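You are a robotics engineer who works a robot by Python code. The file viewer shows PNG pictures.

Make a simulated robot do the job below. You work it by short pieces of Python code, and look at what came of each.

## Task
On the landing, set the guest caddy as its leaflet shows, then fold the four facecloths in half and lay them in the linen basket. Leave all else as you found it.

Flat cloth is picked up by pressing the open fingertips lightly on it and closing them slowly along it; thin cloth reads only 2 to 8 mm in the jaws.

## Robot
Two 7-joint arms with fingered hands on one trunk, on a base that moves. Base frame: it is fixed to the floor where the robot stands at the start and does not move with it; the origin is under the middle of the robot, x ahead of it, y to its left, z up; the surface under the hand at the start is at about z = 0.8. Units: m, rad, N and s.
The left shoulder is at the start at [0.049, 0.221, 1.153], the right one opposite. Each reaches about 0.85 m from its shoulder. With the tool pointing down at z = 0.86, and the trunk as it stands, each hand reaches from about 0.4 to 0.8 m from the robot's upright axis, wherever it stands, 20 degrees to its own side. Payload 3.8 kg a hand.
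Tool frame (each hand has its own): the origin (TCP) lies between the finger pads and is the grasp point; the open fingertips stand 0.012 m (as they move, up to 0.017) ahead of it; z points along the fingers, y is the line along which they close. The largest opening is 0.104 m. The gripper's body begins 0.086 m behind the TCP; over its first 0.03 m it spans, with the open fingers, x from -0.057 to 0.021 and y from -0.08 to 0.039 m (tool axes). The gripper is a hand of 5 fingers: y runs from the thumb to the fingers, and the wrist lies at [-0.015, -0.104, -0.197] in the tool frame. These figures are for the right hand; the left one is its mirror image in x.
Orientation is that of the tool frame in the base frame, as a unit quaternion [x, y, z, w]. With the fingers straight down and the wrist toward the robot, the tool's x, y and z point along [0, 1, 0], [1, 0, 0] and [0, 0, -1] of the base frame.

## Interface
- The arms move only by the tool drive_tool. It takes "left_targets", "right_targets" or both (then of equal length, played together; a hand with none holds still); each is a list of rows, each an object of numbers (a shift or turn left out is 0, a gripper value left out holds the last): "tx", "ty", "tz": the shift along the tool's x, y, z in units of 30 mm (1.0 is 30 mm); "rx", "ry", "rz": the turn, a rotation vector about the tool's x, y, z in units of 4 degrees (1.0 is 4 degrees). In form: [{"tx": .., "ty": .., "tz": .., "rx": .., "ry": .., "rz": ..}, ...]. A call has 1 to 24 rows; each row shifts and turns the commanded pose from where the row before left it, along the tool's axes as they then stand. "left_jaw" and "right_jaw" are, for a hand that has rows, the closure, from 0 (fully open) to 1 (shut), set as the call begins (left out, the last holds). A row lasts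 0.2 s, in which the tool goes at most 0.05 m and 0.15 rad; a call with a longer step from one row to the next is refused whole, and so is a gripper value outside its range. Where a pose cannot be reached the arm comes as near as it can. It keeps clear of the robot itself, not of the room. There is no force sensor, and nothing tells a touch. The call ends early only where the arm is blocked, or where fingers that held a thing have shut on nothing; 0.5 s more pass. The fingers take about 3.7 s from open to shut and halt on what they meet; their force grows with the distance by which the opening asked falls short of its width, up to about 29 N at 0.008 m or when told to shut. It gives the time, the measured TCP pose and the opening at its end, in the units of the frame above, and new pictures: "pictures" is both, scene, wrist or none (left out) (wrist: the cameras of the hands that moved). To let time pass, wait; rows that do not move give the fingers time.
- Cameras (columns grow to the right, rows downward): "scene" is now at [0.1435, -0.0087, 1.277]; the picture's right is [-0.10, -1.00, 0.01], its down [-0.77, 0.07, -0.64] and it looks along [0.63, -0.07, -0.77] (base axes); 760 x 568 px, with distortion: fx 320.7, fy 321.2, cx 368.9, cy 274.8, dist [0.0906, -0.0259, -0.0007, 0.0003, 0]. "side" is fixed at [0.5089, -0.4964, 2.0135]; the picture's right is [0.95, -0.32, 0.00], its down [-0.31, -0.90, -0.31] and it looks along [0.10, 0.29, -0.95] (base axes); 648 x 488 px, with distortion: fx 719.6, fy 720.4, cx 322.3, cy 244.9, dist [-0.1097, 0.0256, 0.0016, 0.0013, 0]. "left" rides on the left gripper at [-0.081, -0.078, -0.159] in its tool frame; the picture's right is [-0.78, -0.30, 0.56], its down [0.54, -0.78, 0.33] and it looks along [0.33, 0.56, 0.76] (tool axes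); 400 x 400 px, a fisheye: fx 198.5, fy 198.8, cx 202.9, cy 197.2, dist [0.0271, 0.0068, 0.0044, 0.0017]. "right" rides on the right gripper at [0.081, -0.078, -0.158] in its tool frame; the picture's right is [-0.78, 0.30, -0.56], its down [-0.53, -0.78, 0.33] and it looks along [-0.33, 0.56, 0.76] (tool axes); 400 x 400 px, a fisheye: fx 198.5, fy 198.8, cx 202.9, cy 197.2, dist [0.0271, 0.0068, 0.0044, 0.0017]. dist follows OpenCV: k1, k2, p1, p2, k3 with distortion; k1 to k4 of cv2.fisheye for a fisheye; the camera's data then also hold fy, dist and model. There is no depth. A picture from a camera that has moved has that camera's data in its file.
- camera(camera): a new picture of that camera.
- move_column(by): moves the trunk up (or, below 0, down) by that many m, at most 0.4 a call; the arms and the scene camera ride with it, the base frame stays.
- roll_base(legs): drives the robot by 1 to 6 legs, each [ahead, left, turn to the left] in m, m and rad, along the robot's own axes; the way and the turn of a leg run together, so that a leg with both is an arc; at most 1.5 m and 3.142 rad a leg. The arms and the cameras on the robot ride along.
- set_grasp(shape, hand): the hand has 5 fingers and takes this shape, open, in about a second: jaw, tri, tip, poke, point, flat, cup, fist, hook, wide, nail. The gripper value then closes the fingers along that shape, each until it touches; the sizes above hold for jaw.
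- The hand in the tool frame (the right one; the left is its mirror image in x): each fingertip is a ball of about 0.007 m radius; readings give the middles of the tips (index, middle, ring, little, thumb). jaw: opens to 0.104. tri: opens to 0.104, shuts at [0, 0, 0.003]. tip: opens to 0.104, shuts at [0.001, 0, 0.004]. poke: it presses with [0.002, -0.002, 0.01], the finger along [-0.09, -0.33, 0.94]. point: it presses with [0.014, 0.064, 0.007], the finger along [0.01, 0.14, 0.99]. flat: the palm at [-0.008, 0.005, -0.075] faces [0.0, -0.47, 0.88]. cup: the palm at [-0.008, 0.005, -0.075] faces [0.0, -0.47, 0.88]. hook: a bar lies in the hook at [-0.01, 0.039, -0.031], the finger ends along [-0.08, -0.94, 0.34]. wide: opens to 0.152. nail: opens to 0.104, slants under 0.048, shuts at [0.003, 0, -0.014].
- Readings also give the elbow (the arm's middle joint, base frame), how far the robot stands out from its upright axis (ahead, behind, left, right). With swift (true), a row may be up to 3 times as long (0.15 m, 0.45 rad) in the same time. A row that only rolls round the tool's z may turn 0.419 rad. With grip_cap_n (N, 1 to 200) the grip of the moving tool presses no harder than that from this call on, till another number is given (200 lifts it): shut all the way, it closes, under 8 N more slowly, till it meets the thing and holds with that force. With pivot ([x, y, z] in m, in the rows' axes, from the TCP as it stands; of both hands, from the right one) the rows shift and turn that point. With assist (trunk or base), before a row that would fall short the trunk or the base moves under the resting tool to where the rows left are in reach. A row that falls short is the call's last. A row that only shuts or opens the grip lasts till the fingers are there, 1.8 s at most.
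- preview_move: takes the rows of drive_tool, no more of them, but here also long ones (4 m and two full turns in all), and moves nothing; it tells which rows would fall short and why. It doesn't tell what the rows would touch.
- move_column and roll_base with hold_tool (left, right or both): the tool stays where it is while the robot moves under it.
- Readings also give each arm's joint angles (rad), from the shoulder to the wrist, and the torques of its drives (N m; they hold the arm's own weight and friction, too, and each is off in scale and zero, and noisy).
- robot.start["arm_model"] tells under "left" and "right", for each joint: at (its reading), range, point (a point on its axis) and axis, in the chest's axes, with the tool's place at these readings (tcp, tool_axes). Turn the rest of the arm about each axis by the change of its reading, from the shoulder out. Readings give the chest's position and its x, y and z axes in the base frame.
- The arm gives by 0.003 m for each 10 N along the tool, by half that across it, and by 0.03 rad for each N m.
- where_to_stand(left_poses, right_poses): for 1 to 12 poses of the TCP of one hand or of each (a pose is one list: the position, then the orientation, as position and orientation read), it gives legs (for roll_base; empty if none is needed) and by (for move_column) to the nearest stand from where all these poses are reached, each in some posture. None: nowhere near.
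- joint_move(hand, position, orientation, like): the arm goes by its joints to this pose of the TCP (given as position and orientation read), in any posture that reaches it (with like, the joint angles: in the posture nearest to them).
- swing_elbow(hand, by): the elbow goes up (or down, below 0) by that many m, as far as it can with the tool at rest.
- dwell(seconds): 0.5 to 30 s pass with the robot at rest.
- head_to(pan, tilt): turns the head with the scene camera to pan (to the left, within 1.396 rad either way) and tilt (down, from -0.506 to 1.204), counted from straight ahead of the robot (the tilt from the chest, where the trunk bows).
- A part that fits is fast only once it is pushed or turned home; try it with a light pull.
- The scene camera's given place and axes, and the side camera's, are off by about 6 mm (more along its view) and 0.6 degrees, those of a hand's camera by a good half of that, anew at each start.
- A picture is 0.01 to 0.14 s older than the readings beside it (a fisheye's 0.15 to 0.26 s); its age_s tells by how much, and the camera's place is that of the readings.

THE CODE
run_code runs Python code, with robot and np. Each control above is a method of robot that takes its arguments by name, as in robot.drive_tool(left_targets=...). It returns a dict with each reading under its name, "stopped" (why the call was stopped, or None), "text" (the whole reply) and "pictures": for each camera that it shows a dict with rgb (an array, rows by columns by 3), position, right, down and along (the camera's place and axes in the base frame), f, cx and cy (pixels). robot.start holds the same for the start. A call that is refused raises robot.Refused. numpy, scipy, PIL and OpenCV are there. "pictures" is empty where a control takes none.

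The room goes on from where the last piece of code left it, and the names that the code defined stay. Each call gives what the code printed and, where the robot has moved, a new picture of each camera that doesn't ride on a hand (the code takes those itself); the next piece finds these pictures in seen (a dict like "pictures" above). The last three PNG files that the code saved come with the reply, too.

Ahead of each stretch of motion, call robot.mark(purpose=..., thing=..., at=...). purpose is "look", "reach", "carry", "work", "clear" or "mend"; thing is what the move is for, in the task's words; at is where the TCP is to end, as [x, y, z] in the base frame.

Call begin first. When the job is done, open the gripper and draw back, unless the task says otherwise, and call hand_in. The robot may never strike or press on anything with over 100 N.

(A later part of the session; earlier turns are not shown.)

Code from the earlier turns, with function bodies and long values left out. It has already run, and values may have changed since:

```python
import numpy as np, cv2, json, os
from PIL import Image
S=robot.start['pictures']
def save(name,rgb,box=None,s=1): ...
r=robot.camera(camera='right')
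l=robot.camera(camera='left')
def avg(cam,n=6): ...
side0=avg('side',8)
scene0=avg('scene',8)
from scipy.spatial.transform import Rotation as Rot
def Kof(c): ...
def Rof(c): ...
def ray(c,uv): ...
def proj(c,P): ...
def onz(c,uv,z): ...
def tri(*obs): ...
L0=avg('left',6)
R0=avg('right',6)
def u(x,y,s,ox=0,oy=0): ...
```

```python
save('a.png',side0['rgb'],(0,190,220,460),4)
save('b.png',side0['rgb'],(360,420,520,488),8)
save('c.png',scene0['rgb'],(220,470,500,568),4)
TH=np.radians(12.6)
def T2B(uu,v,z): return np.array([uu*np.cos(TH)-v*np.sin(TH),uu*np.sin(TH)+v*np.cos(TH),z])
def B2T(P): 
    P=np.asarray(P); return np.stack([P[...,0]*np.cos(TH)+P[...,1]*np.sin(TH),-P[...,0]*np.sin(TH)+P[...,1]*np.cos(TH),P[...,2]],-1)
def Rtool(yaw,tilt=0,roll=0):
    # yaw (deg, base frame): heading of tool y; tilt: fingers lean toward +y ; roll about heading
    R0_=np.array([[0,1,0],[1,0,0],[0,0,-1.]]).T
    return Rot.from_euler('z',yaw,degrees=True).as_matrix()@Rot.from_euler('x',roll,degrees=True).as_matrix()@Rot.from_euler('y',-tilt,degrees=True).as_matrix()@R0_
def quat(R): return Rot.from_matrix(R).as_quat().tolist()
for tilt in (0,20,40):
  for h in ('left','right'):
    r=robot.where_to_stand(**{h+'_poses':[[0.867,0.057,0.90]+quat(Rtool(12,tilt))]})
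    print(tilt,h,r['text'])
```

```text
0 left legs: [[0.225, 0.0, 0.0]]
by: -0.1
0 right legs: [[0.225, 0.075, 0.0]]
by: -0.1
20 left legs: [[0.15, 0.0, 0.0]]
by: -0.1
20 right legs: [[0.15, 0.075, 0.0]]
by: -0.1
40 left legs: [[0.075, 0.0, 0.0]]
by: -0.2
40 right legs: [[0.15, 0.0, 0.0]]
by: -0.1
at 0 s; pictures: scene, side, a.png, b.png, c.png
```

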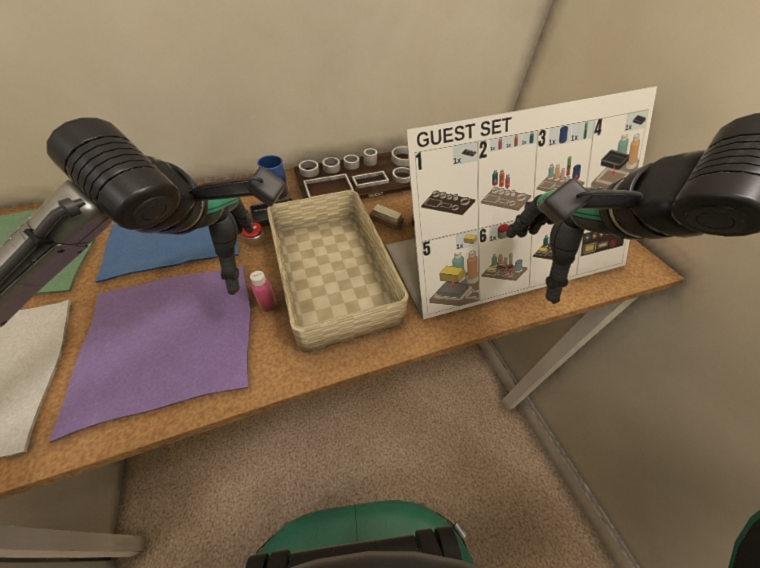

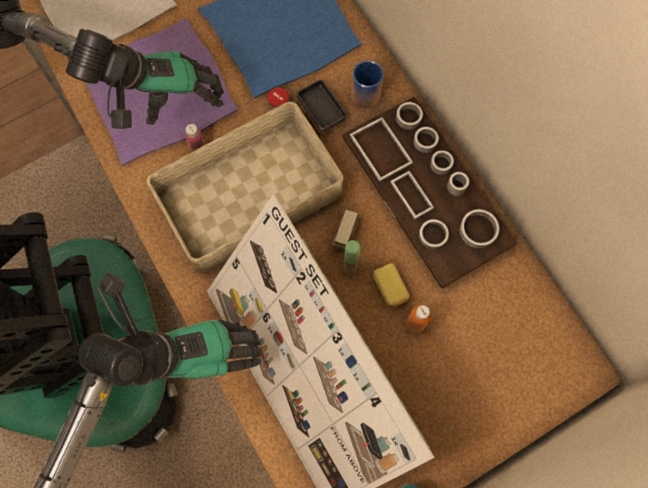

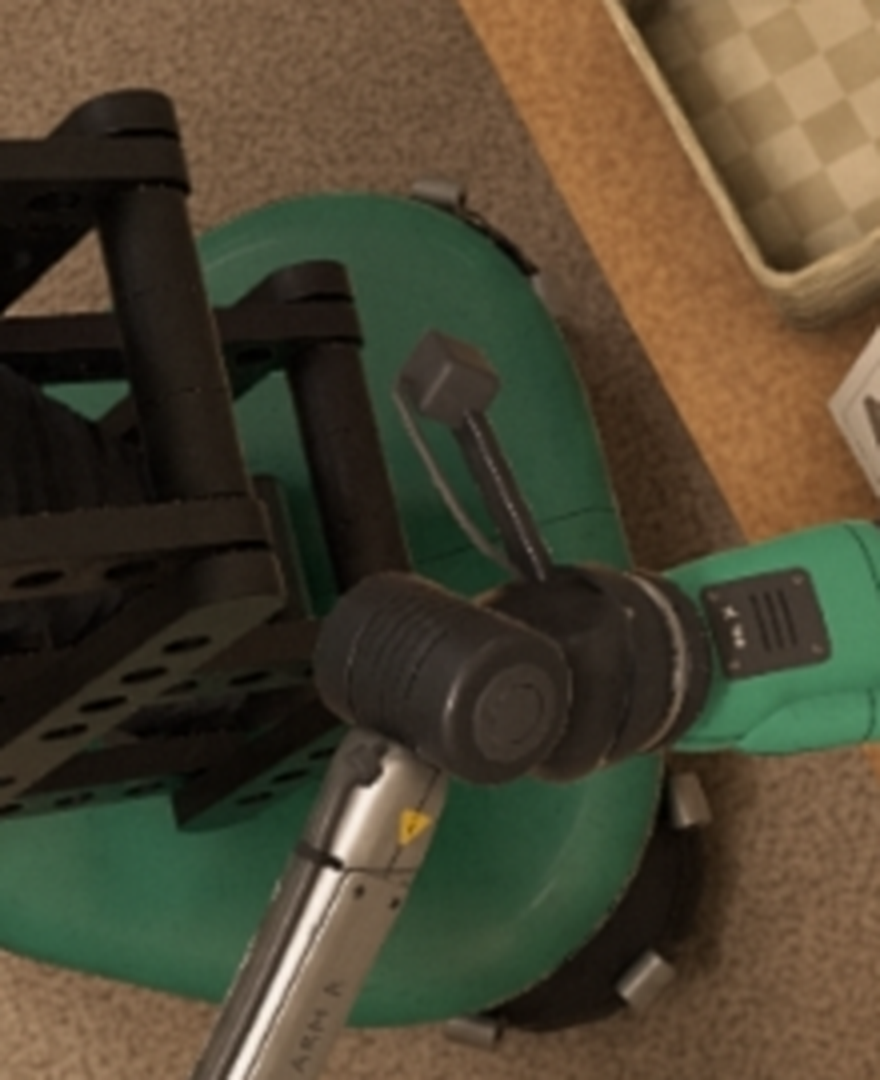

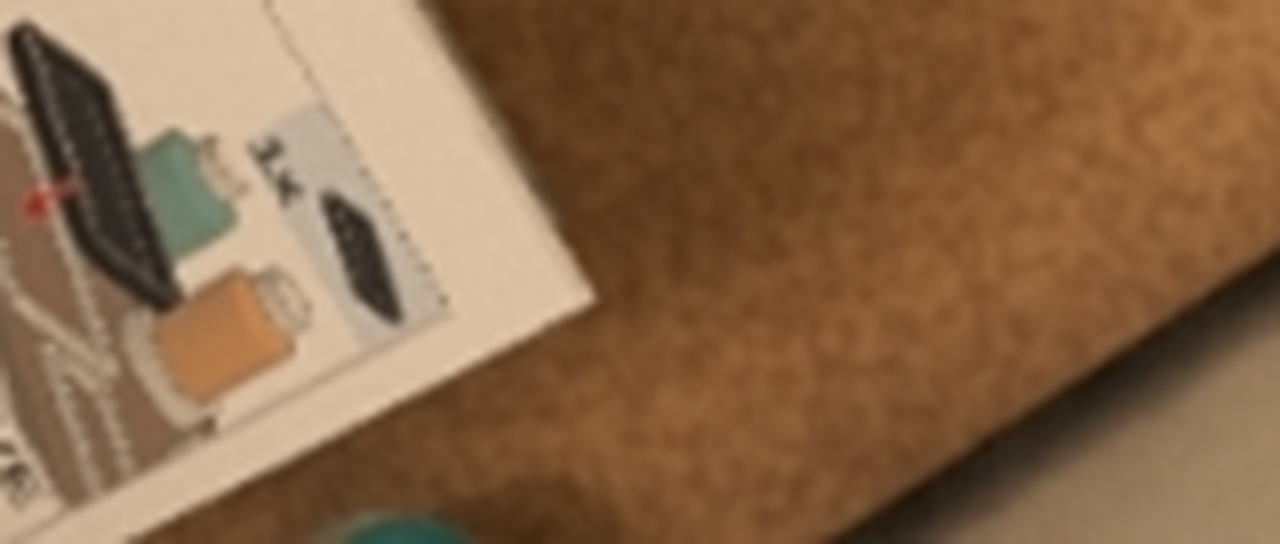

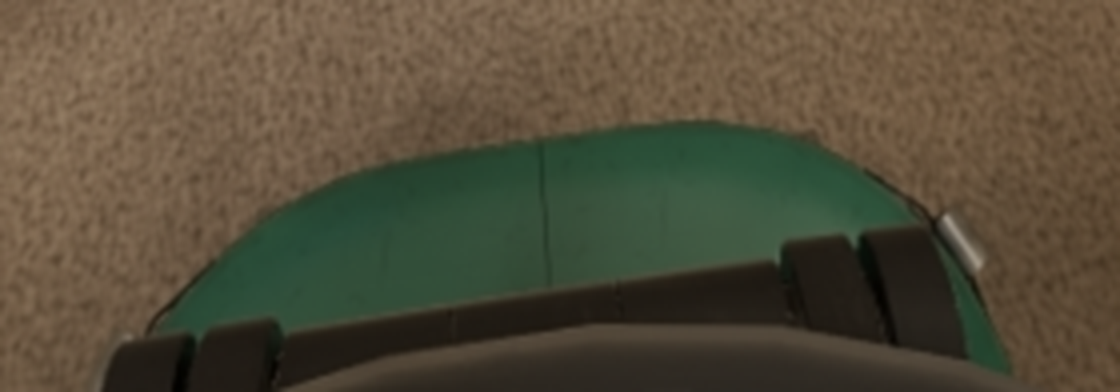

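```python
for z in (0.5,0.6,0.7,0.8,0.9):
    print(z,onz(side0,u(165,100,4,0,190),z),onz(side0,u(280,590,4,0,190),z),onz(scene0,u(105,350,4,220,470),z),onz(scene0,u(935,230,4,220,470),z))
print('base front',onz(scene0,u(543,140,4,220,470),0.25))
print('legs',B2T(onz(scene0,u(1015,812,2),0)),B2T(onz(scene0,u(285,1090,2),0)))
print('skirting right',[B2T(onz(scene0,u(*p,2),0)) for p in [(960,690),(1100,900),(1250,1130)]])
print('wall/ table',[B2T(onz(side0,u(*p,2),0.803)) for p in [(1243,763),(935,974),(710,0),(560,976),(100,140),(1245,770),(1000,972)]])
print('near edge',[B2T(onz(scene0,u(*p,2),0.803)) for p in [(0,985),(700,762),(1366,555),(1262,480)]])
print('back wall floor',[B2T(onz(scene0,u(*p,2),0.0)) for p in [(248,930),(235,1060)]])
print('corner', B2T(tri((scene0,u(1030,218,2)),(R0,u(800,250,2.5)))[0]))
print('corner rays',[B2T(onz(scene0,u(1030,218,2),z)) for z in (0.8,0.9,1.0)], [B2T(onz(side0,u(1290,757,2),z)) for z in (0.8,0.9,1.0)])
for n,P in dict(TL=[0.5685,-0.1067,1.0607],TR=[0.6546,-0.5147,1.0673],BL=[0.4232,-0.1378,0.8109],BR=[0.5161,-0.5444,0.8]).items(): print(n,B2T(np.array(P)))
print('teal',[B2T(onz(side0,(409.5,494),z)) for z in (0.81,0.85,0.88)])
print('foot',B2T(onz(scene0,u(932,575,5,200,130),0.805)))
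print(robot.preview_move(right_targets=[{'tz':-6}])['text'])
```

```text
0.5 [0.0827 0.2448 0.5   ] [ 0.0844 -0.0532  0.5   ] [0.1596 0.1967 0.5   ] [ 0.1622 -0.1785  0.5   ]
0.6 [0.1109 0.1958 0.6   ] [ 0.1125 -0.0825  0.6   ] [0.1576 0.1703 0.6   ] [ 0.1598 -0.1567  0.6   ]
0.7 [0.139  0.1468 0.7   ] [ 0.1405 -0.1118  0.7   ] [0.1555 0.1439 0.7   ] [ 0.1574 -0.1348  0.7   ]
0.8 [0.1672 0.0979 0.8   ] [ 0.1686 -0.1411  0.8   ] [0.1534 0.1174 0.8   ] [ 0.155  -0.1129  0.8   ]
0.9 [0.1953 0.0489 0.9   ] [ 0.1966 -0.1703  0.9   ] [0.1513 0.091  0.9   ] [ 0.1526 -0.0911  0.9   ]
base front [0.2327 0.0038 0.25  ]
legs [ 0.3613 -0.685   0.    ] [0.3647 0.5636 0.    ]
skirting right [array([ 0.6141, -0.7209,  0.    ]), array([ 0.1939, -0.7385,  0.    ]), array([-0.1085, -0.7468,  0.    ])]
wall/ table [array([ 0.8994, -0.7332,  0.803 ]), array([ 0.5786, -0.7331,  0.803 ]), array([0.9203, 0.1486, 0.803 ]), array([ 0.3201, -0.5753,  0.803 ]), array([0.3241, 0.3294, 0.803 ]), array([ 0.8972, -0.7388,  0.803 ]), array([ 0.6244, -0.7601,  0.803 ])]
near edge [array([0.3266, 0.3416, 0.803 ]), array([ 0.3215, -0.0765,  0.803 ]), array([ 0.3287, -0.7121,  0.803 ]), array([ 0.4343, -0.7034,  0.803 ])]
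back wall floor [array([0.6039, 0.6448, 0.    ]), array([0.426 , 0.6362, 0.    ])]
corner [ 0.5068 -0.3995  1.0771]
corner rays [array([ 1.0223, -0.8283,  0.8   ]), array([ 0.8369, -0.663 ,  0.9   ]), array([ 0.6516, -0.4977,  1.    ])] [array([ 0.939 , -0.7517,  0.8   ]), array([ 0.8936, -0.7388,  0.9   ]), array([ 0.8483, -0.726 ,  1.    ])]
TL [ 0.5315 -0.2281  1.0607]
TR [ 0.5266 -0.6451  1.0673]
BL [ 0.3829 -0.2268  0.8109]
BR [ 0.3849 -0.6439  0.8   ]
teal [array([ 0.4924, -0.6923,  0.81  ]), array([ 0.489, -0.689,  0.85 ]), array([ 0.4864, -0.6866,  0.88  ])]
foot [ 0.5721 -0.2261  0.805 ]
every row is in reach
right fingertips at the last pose, as now bent (base frame): [[0.474, -0.267, 1.131], [0.475, -0.284, 1.13], [0.475, -0.301, 1.134], [0.473, -0.316, 1.153], [0.357, -0.273, 1.131]]
at 0 s; pictures: scene, side
```

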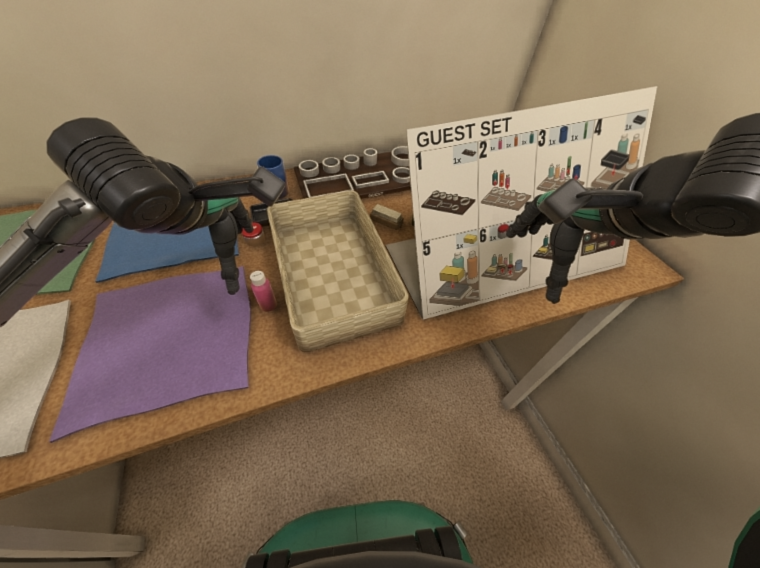

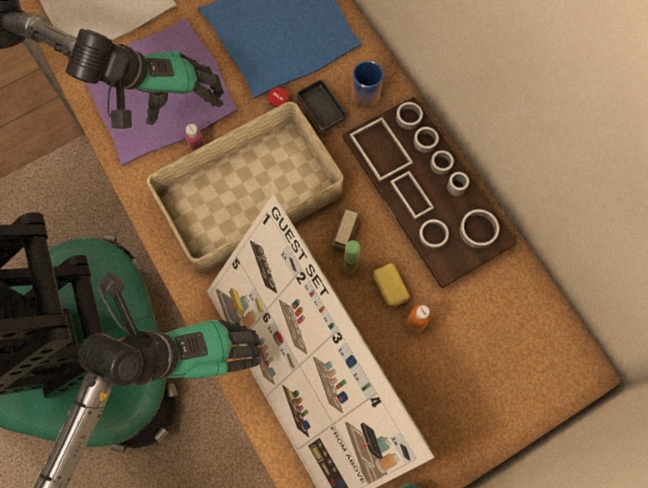

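```python
AM=robot.start['arm_model']
def rodr(a,t):
    a=np.asarray(a,float); a=a/np.linalg.norm(a); K=np.array([[0,-a[2],a[1]],[a[2],0,-a[0]],[-a[1],a[0],0]])
    return np.eye(3)+np.sin(t)*K+(1-np.cos(t))*K@K
for h in AM:
    m=AM[h]; m['P']=np.array(m['point']); m['A']=np.array(m['axis'])/np.linalg.norm(m['axis'],axis=1)[:,None]; m['q0']=np.array(m['at']); m['lim']=np.array(m['range'])
    U,_,V=np.linalg.svd(np.array(m['tool_axes']).T); m['R0']=U@V
    m['K']=[np.array([[0,-a[2],a[1]],[a[2],0,-a[0]],[-a[1],a[0],0]]) for a in m['A']]; m['K2']=[k@k for k in m['K']]
def fk(h,q,chest):
    m=AM[h]; R=chest[1].copy(); t=chest[0].copy(); P=[];A=[]
    for i in range(7):
        p=R@m['P'][i]+t; P.append(p); A.append(R@m['A'][i]); d=q[i]-m['q0'][i]
        R=R@(np.eye(3)+np.sin(d)*m['K'][i]+(1-np.cos(d))*m['K2'][i]); t=p-R@m['P'][i]
    return R@np.array(m['tcp'])+t,R@m['R0'],np.array(P),np.array(A)
def chest_of(r):
    U,_,V=np.linalg.svd(np.array(r['chest axes'],float).T); return (np.array(r['chest position'],float),U@V)
def pose(r,h): return np.array(r[h+'_position'],float),Rot.from_quat(r[h+'_orientation']).as_matrix()
def hand_spheres(h,w=0.104):
    s=[]
    f=w/2+0.007
    for x,dz in ((0.006,0),(-0.011,0),(-0.028,-0.004),(-0.043,-0.02)):
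        s+= [(x,f,0.003+dz,0.008),(x,0.5*f+0.034,-0.02+dz*.6,0.010),(x,0.3*f+0.04,-0.042+dz*.3,0.011),(x,0.035,-0.065,0.013)]
    s+=[(0,-f,0.002,0.008),(0,-0.7*f-0.016,-0.022,0.011),(0,-0.4*f-0.028,-0.05,0.014),(0,-0.04,-0.08,0.02)]
    for x in (0.002,-0.036):
        s+=[(x,0.02,-0.082,0.022),(x,-0.005,-0.095,0.022),(x,-0.03,-0.11,0.024)]
    s+=[(-0.015,-0.056,-0.132,0.036),(-0.015,-0.075,-0.158,0.036)]
    s+=[(0.081,-0.078,-0.158,0.02),(0.088,-0.086,-0.168,0.02),(0.06,-0.08,-0.162,0.012),(0.035,-0.08,-0.162,0.015)]
    s=np.array(s)
    if h=='left': s[:,0]*=-1
    return s
def spheres(h,q,chest,w=0.104):
    p,R,P,A=fk(h,q,chest); s=hand_spheres(h,w)
    o=[np.c_[s[:,:3]@R.T+p,s[:,3]]]
    o.append([[*(P[5]+A[5]*k),0.031] for k in (-0.025,0,0.025)])
    o.append([[*(P[4]+(P[5]-P[4])*k),0.028] for k in np.linspace(0,0.9,7)])
    o.append([[*(P[3]+(P[4]-P[3])*k),0.045+0.015*(1-k)] for k in np.linspace(0,1,3)])
    o.append([[*(P[1]+(P[3]-P[1])*k),0.055] for k in np.linspace(0.2,0.85,4)])
    return np.vstack(o)
def overlay(c,name,sph=None,lines=(),pts=(),box=None,s=2):
    box=box or (0,0,c['rgb'].shape[1],c['rgb'].shape[0])
    im=Image.fromarray(np.clip(c['rgb'],0,255).astype(np.uint8)).crop(box); im=np.array(im.resize((int(im.width*s),int(im.height*s)),Image.BICUBIC))
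    f=lambda P:((proj(c,P)-np.array(box[:2])+.5)*s-.5)
    if sph is not None:
        for x in sph:
            if (x[:3]-c['position'])@c['along']<0.03: continue
            a=f(x[:3]); v=np.cross(x[:3]-c['position'],c['down']); b=f(x[:3]+v/np.linalg.norm(v)*x[3])
            if np.abs(a).max()<5000: cv2.circle(im,tuple(int(k) for k in a),int(np.linalg.norm(a-b)),(0,255,255),1,cv2.LINE_AA)
    for L in lines: cv2.polylines(im,[np.round(f(np.array(L))*16).astype(np.int32)],False,(0,255,0),1,cv2.LINE_AA,4)
    for P in pts: cv2.drawMarker(im,tuple(int(round(k)) for k in f(np.array(P))),(255,0,255),cv2.MARKER_CROSS,9,1)
    if name: Image.fromarray(im).save(name)
    return im
st=robot.start; ch=chest_of(st)
sp=np.vstack([spheres(h,st[h+'_joint angles'],ch) for h in ('left','right')])
overlay(side0,'a.png',sp); overlay(scene0,'b.png',sp)
for h in ('left','right'): print(fk(h,st[h+'_joint angles'],ch)[0],st[h+'_position'])
print(B2T(onz(L0,u(1000,430,5,160,0),0.806)),B2T(onz(L0,u(1200,550,5,160,0),0.806)),B2T(onz(L0,u(1010,385,5,160,0),0.806)),B2T(onz(L0,u(895,510,5,160,0),0.806)))
print(robot.preview_move(right_targets=[{'tz':-6}]).keys())
save('c.png',L0['rgb'],(300,0,400,160),8)
```

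```text
[0.4809 0.1341 0.9319] [0.481, 0.1343, 0.9313]
[ 0.4175 -0.2728  0.9527] [0.418, -0.2728, 0.9527]
[ 0.5583 -0.3206  0.806 ] [ 0.4726 -0.3125  0.806 ] [ 0.5678 -0.3459  0.806 ] [ 0.5683 -0.2615  0.806 ]
dict_keys(['stopped', 'text', 'every row is in reach', 'right fingertips at the last pose, as now bent (base frame)', 'pictures'])
at 0 s; pictures: scene, side, a.png, b.png, c.png
```

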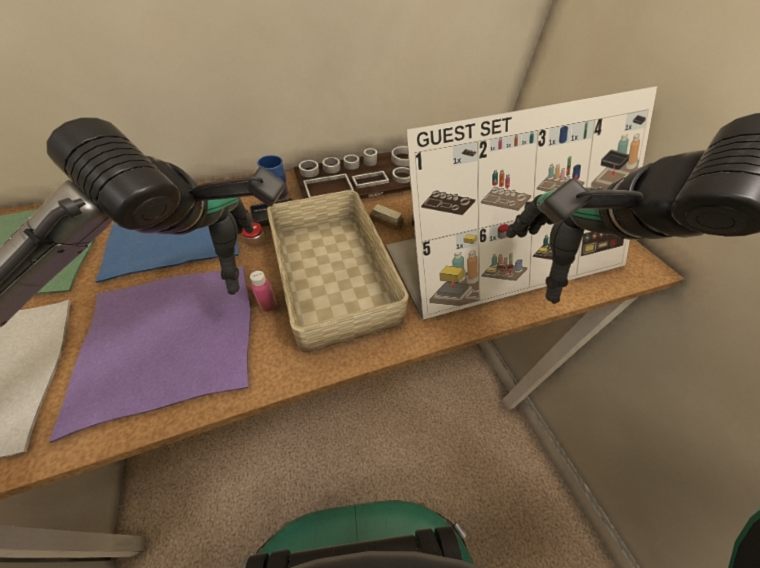

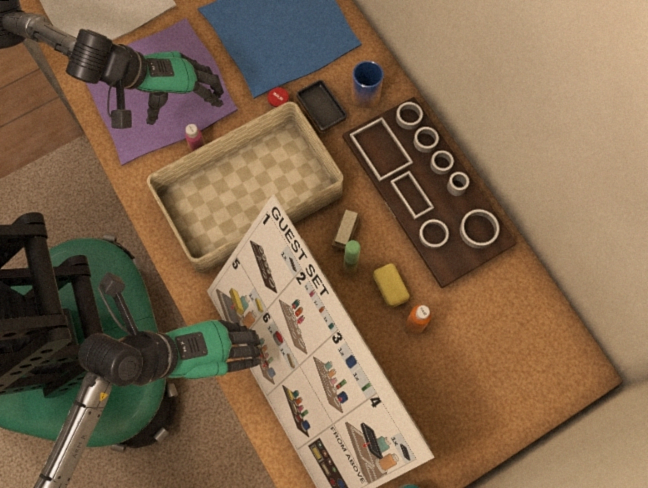

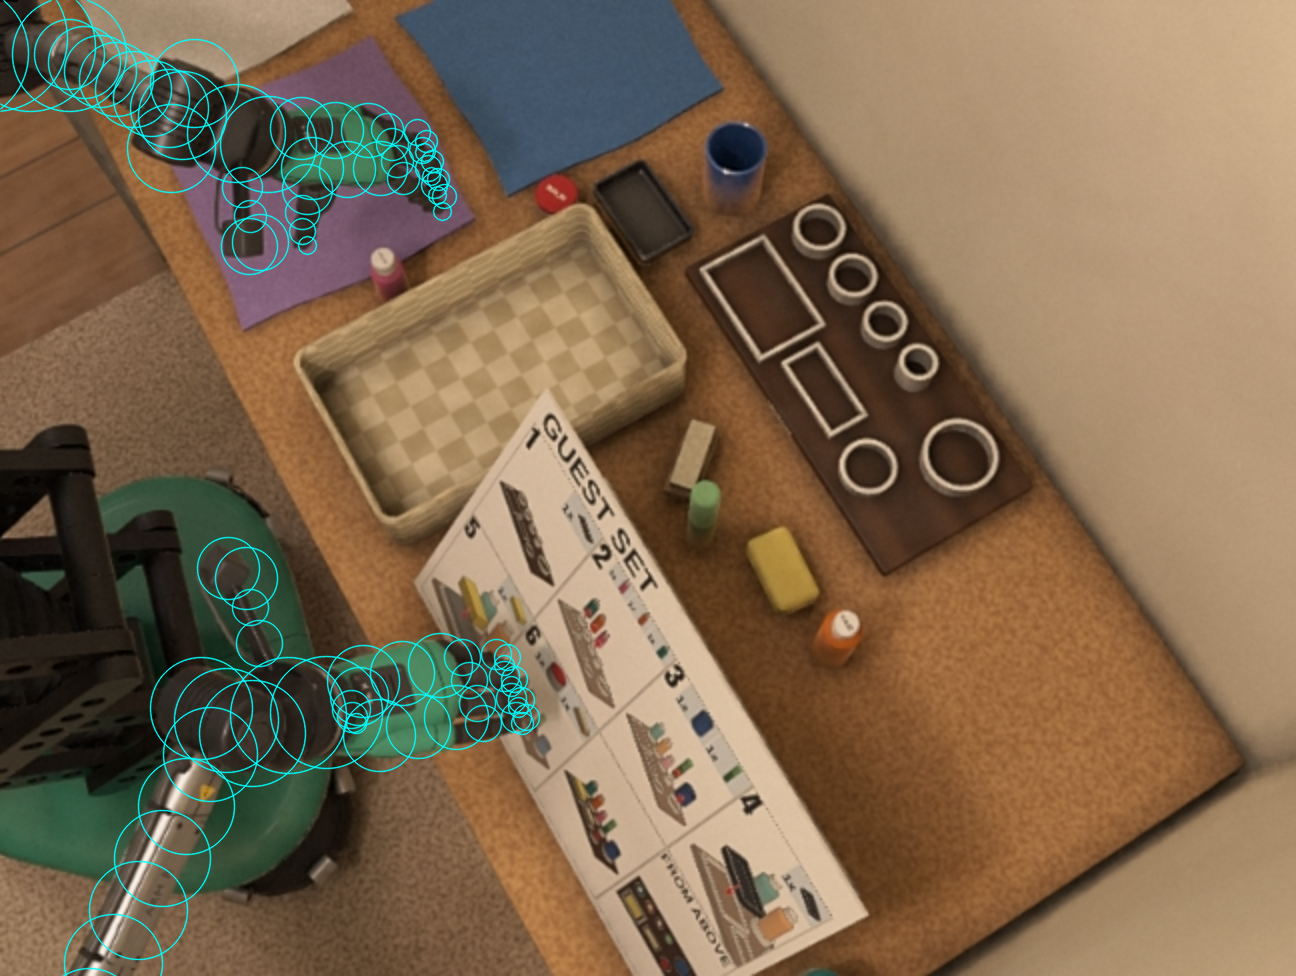

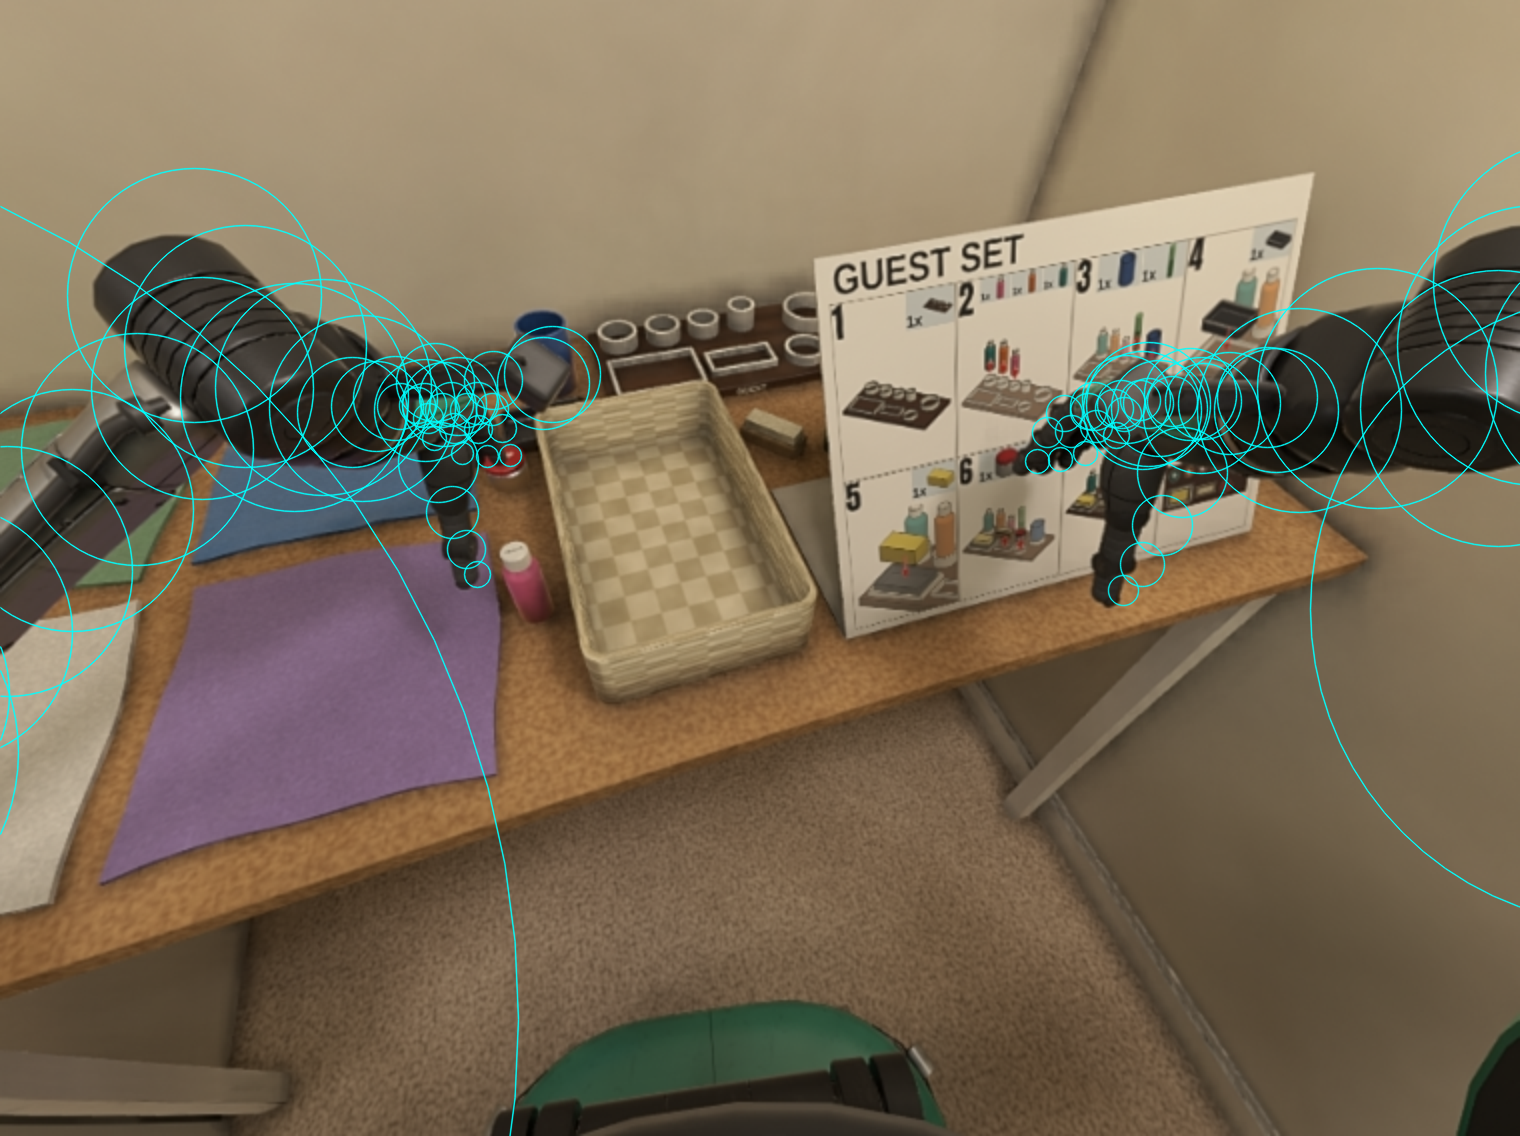

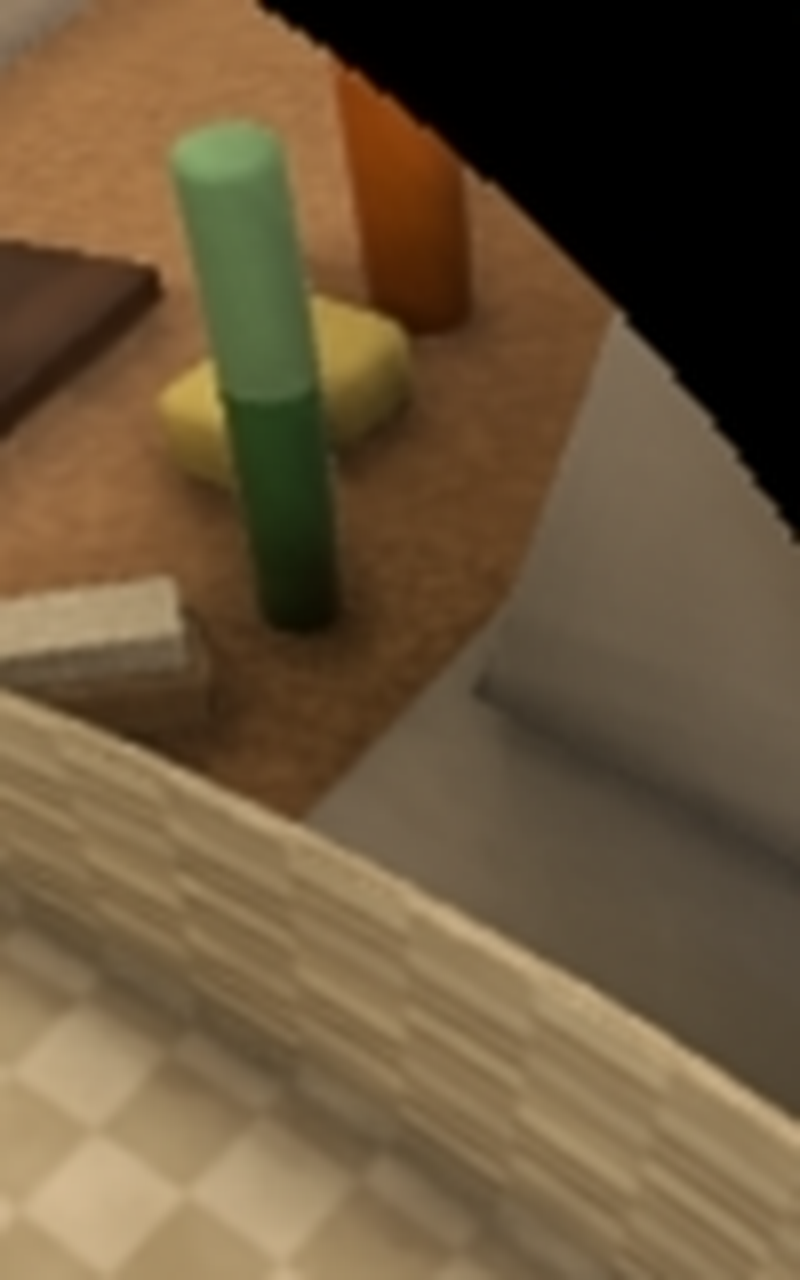

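```python
def rect(c,z,u0,u1,v0,v1,res=0.0005):
    # top view in table frame: up = +u, left = +v
    us=np.arange(u1,u0,-res); vs=np.arange(v1,v0,-res); V,U=np.meshgrid(vs,us)
    P=np.stack([U*np.cos(TH)-V*np.sin(TH),U*np.sin(TH)+V*np.cos(TH),np.full_like(U,z)],-1).reshape(-1,3)
    m=proj(c,P).reshape(len(us),len(vs),2).astype(np.float32)
    return cv2.remap(np.clip(c['rgb'],0,255).astype(np.uint8),m[...,0],m[...,1],cv2.INTER_CUBIC)
def grid(im,u1,v1,res,step=0.05):
    im=im.copy(); H,W=im.shape[:2]
    for k in range(int(np.floor(u1/step)),-100,-1):
        y=int(round((u1-k*step)/res))
        if y>=H: break
        cv2.line(im,(0,y),(8,y),(255,255,255),1); cv2.putText(im,'%.2f'%(k*step),(10,y+4),0,0.4,(255,255,255),1,cv2.LINE_AA)
        for j in range(int(np.floor(v1/step)),-100,-1):
            x=int(round((v1-j*step)/res))
            if x>=W: break
            cv2.drawMarker(im,(x,y),(0,255,255),cv2.MARKER_CROSS,5,1)
    for j in range(int(np.floor(v1/step)),-100,-1):
        x=int(round((v1-j*step)/res))
        if x>=W: break
        cv2.putText(im,'%.2f'%(j*step),(x-14,12),0,0.4,(255,255,255),1,cv2.LINE_AA)
    return im
ims=[grid(rect(c,0.808,0.36,0.72,-0.23,-0.01),0.72,-0.01,0.0005) for c in (side0,scene0,L0,R0)]
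Image.fromarray(np.hstack(ims)).save('a.png')
Image.fromarray(grid(rect(side0,0.805,0.3,0.96,-0.76,0.45,0.0008),0.96,0.45,0.0008)).save('b.png')
```

```text
at 0 s; pictures: a.png, b.png
```

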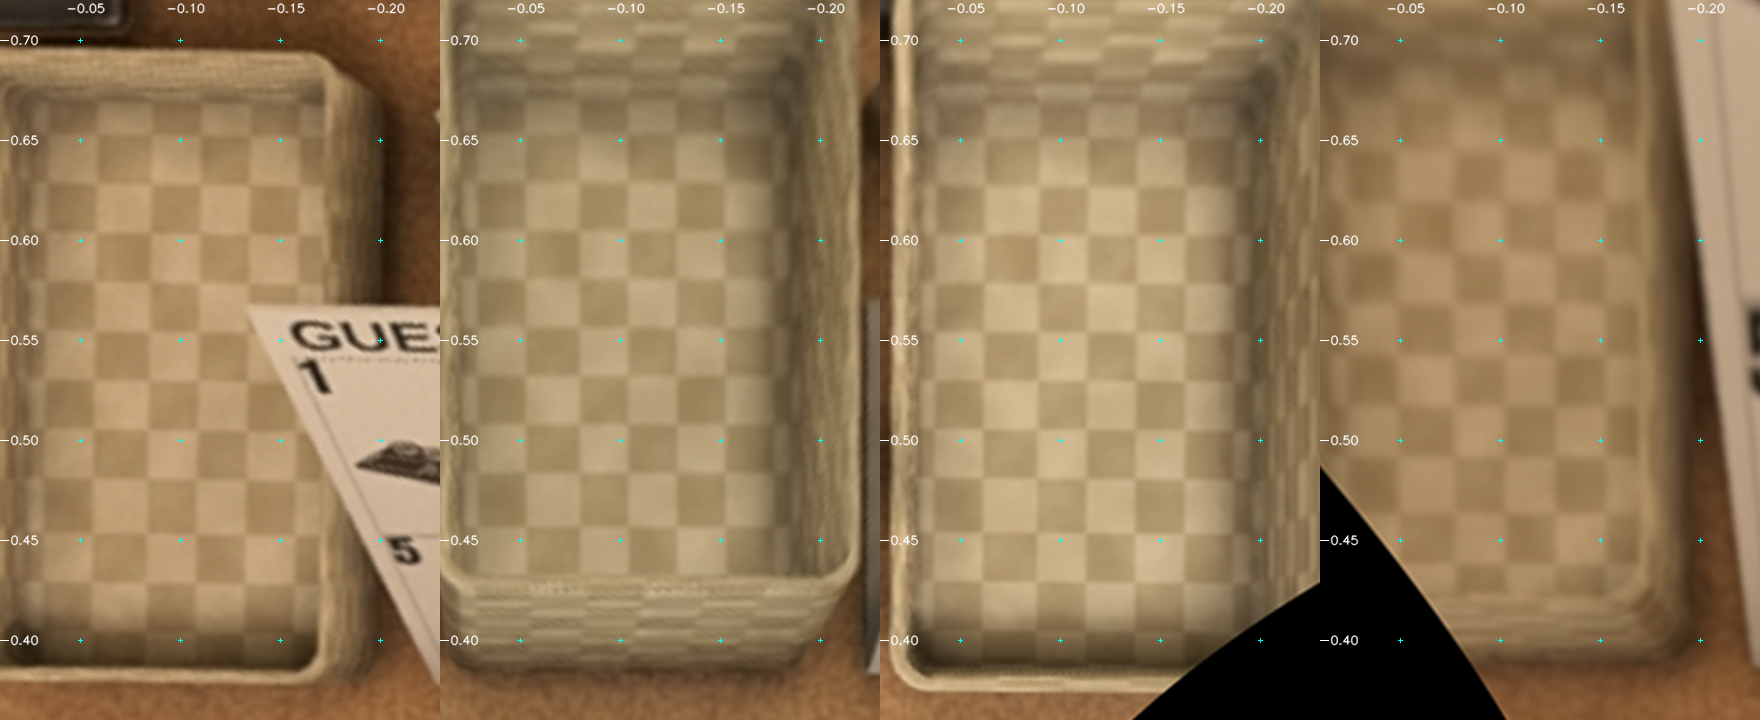

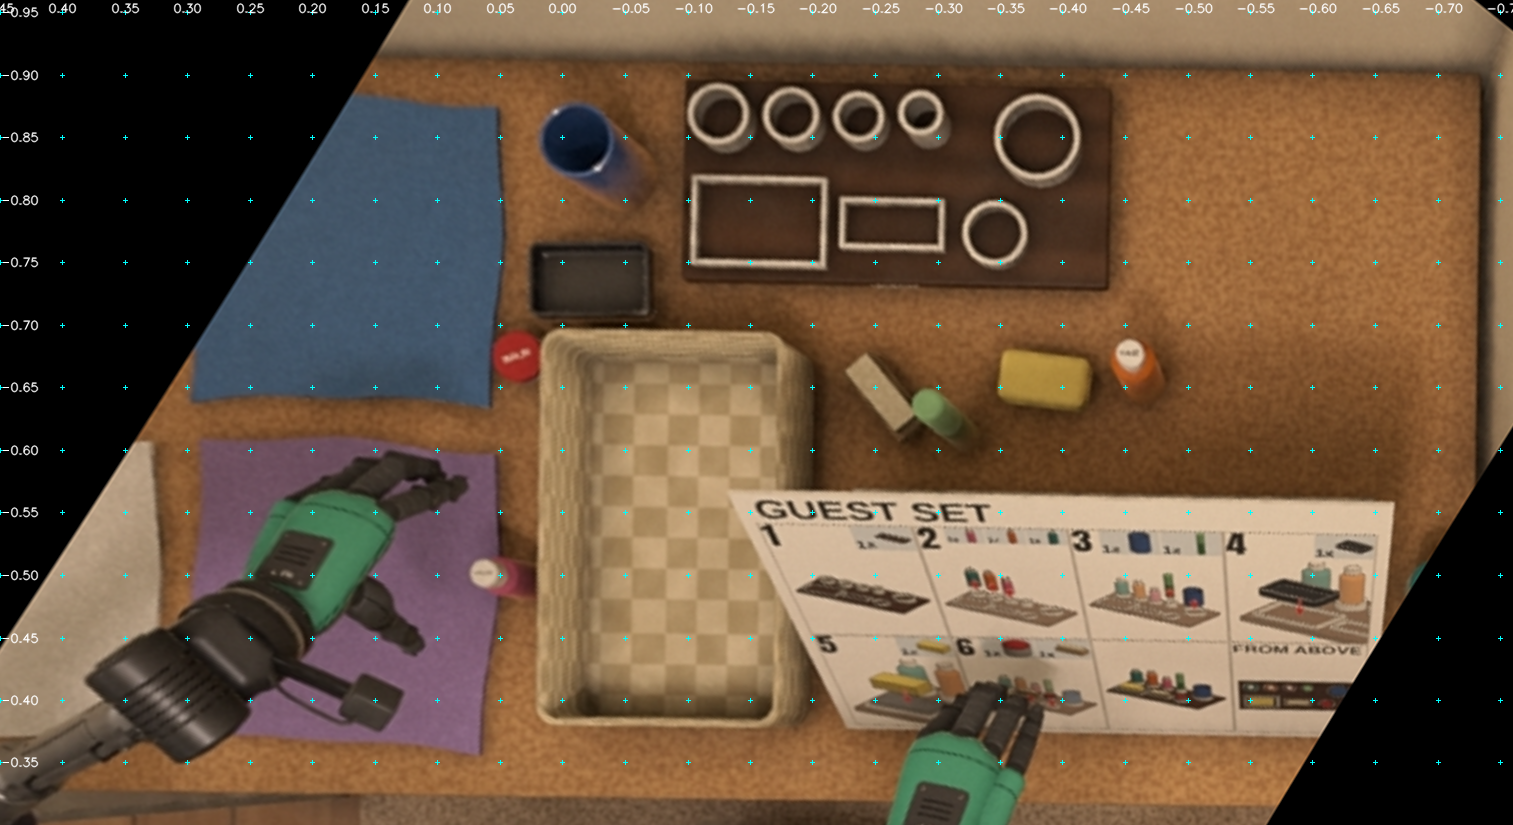

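```python
def checker(c,du,dv,irange,jrange,z=0.808,skip=lambda i,j:False):
    res=0.0005; u1,v1=0.72,-0.01
    g=cv2.GaussianBlur(cv2.cvtColor(rect(c,z,0.36,u1,-0.23,v1),cv2.COLOR_RGB2GRAY).astype(np.float32),(0,0),1.5)
    k=15; ax=np.arange(-k,k+1); Kk=np.outer(np.sign(ax),np.sign(ax)).astype(np.float32)*np.outer(np.hanning(2*k+3)[1:-1]**.5,np.hanning(2*k+3)[1:-1]**.5).astype(np.float32)
    resp=cv2.filter2D(g,-1,Kk); out={}
    for i in irange:
        for j in jrange:
            if skip(i,j): continue
            y=int((u1-(0.404+0.025*i+du))/res); x=int((v1-(-0.058-0.025*j+dv))/res)
            w=np.abs(resp[y-14:y+15,x-14:x+15]); a,b=np.unravel_index(w.argmax(),w.shape)
            if min(a,b)<1 or max(a,b)>27: continue
            ya=a+0.5*(w[a-1,b]-w[a+1,b])/(w[a-1,b]-2*w[a,b]+w[a+1,b]); xb=b+0.5*(w[a,b-1]-w[a,b+1])/(w[a,b-1]-2*w[a,b]+w[a,b+1])
            out[f'ck{i}_{j}']=tuple(proj(c,T2B(u1-(y-14+ya)*res,v1-(x-14+xb)*res,z)))
    return out
IM={}  # name -> dict(cam, type, obs)
def addim(name,c,typ,obs,grp=None): IM[name]=dict(c=c,typ=typ,obs=dict(obs),grp=grp or name)
addim('side0',side0,'side',checker(side0,0,0,range(1,11),range(0,4),skip=lambda i,j:j==3 and 4<i<8))
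addim('scene0',scene0,'scene',checker(scene0,0.002,0.004,range(2,11),range(0,5)))
addim('L0',L0,'left',checker(L0,0,-0.004,range(1,11),range(0,5),skip=lambda i,j:i==1 and j>2))
addim('R0',R0,'right',checker(R0,-0.012,0.007,range(3,10),range(0,4),skip=lambda i,j:i==3 and j==0))
def ob(name,**k):
    for im,p in k.items(): IM[im]['obs'][name]=tuple(p)
def crops(items,name,r=14,s=8):
    # contact sheet around pixel guesses; centre cross = guess
    tiles=[]
    for c,p,lab in items:
        M=np.array([[1/s,0,p[0]-r],[0,1/s,p[1]-r]]); t=cv2.warpAffine(np.clip(c['rgb'],0,255).astype(np.uint8),M,(2*r*s,2*r*s),flags=cv2.INTER_CUBIC|cv2.WARP_INVERSE_MAP)
        t=np.clip(255*(t/255.)**0.75,0,255).astype(np.uint8)
        for a,b in (((3,0),(9,0)),((-3,0),(-9,0)),((0,3),(0,9)),((0,-3),(0,-9))): cv2.line(t,(r*s+a[0],r*s+a[1]),(r*s+b[0],r*s+b[1]),(0,255,255),1)
        cv2.putText(t,lab,(2,12),0,0.42,(255,255,0),1,cv2.LINE_AA); t[-1]=255; t[:,-1]=255; tiles.append(t)
    n=7
    while len(tiles)%n: tiles.append(np.zeros_like(tiles[0]))
    Image.fromarray(np.vstack([np.hstack(tiles[i:i+n]) for i in range(0,len(tiles),n)])).save(name)
ob('pNR',side0=u(243,329,2),scene0=u(496,774,2),L0=u(719,847,2.5))
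ob('pFR',side0=u(474,218,2),scene0=u(486,535,2),L0=u(526,533,2.5))
ob('pFL',side0=u(373,37,2),scene0=u(195,587,2),L0=u(338,695,2.5))
ob('pNL',scene0=u(101,882,2),L0=u(435,961,2.5))
ob('bNR',side0=u(508,195,2),scene0=u(192,626,5,200,130),L0=u(495,506,2.5))
ob('bNL',side0=u(396,18,2),scene0=u(192,563,2))
ob('bFR',side0=u(722,89,2),L0=u(404,360,2.5),R0=u(199,40,2.5))
ob('wFR',side0=u(352,12,2),scene0=u(139,600,2))
ob('wNR',scene0=u(53,903,2),L0=u(415,972,2.5))
ob('lTL',side0=u(335,57,4,190,180),scene0=u(28,198,4,400,80))
ob('lTR',side0=u(977,1110,4,190,180),scene0=u(1028,25,4,400,80),R0=u(910,420,2.5))
ob('lBL',side0=u(68,441,4,190,180),scene0=u(96,955,4,400,80),R0=u(197,499,2.5))
ob('pink',side0=u(384,260,2),scene0=u(285,726,5,200,130),L0=u(594,588,2.5))
ob('cup',side0=u(472,134,4,250,40),L0=u(73,528,5,160,0),scene0=u(351,159,5,200,130),R0=u(266,26,2.5))
ob('r1',side0=u(639,293,4,250,40),L0=u(229,433,5,160,0),scene0=u(543,173,5,200,130),R0=u(340,80,2.5))
ob('r2',side0=u(706,390,4,250,40),L0=u(307,364,5,160,0),scene0=u(656,158,5,200,130))
ob('r3',side0=u(770,483,4,250,40),L0=u(377,300,5,160,0),scene0=u(757,143,5,200,130))
ob('r4',side0=u(837,565,4,250,40),L0=u(434,230,5,160,0),scene0=u(852,108,5,200,130))
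ob('r5',side0=u(921,747,4,250,40),L0=u(566,160,5,160,0))
ob('r6',side0=u(737,770,4,250,40),L0=u(632,215,5,160,0))
ob('green',side0=u(411,826,4,250,40),L0=u(842,92,5,160,0))
names=[k for k in dict.fromkeys(k for v in IM.values() for k in v['obs']) if not k.startswith('ck')]
it=[(IM[i]['c'],IM[i]['obs'][k],k+' '+i) for k in names for i in IM if k in IM[i]['obs']]
crops(it[:28],'a.png'); crops(it[28:],'b.png')
tips=[]
for h in ('left','right'):
    p,R=pose(st,h); F=np.array(st[h+'_fingertips'])@R.T+p
    for i in ('side0','scene0','L0' if h=='left' else 'R0'):
        for j in (0,4): tips.append((IM[i]['c'],proj(IM[i]['c'],F[j]),f'{h} {j} {i}'))
crops(tips,'c.png',r=22,s=5)
for t in tips: print(t[2],t[1])
print({k:len(v['obs']) for k,v in IM.items()})
```

```text
left 0 side0 [220.6244 105.5498]
left 4 side0 [152.8965 122.4661]
left 0 scene0 [254.2436 228.1789]
left 4 scene0 [237.8402 287.4117]
left 0 L0 [195.1093 185.2036]
left 4 L0 [226.5199 289.6082]
right 0 side0 [251.8984 332.1853]
right 4 side0 [178.3518 361.413 ]
right 0 scene0 [518.2161 230.4604]
right 4 scene0 [561.6909 294.3426]
right 0 R0 [208.5986 186.2028]
right 4 R0 [177.3339 290.9321]
{'side0': 56, 'scene0': 62, 'L0': 64, 'R0': 32}
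at 0 s; pictures: a.png, b.png, c.png
```

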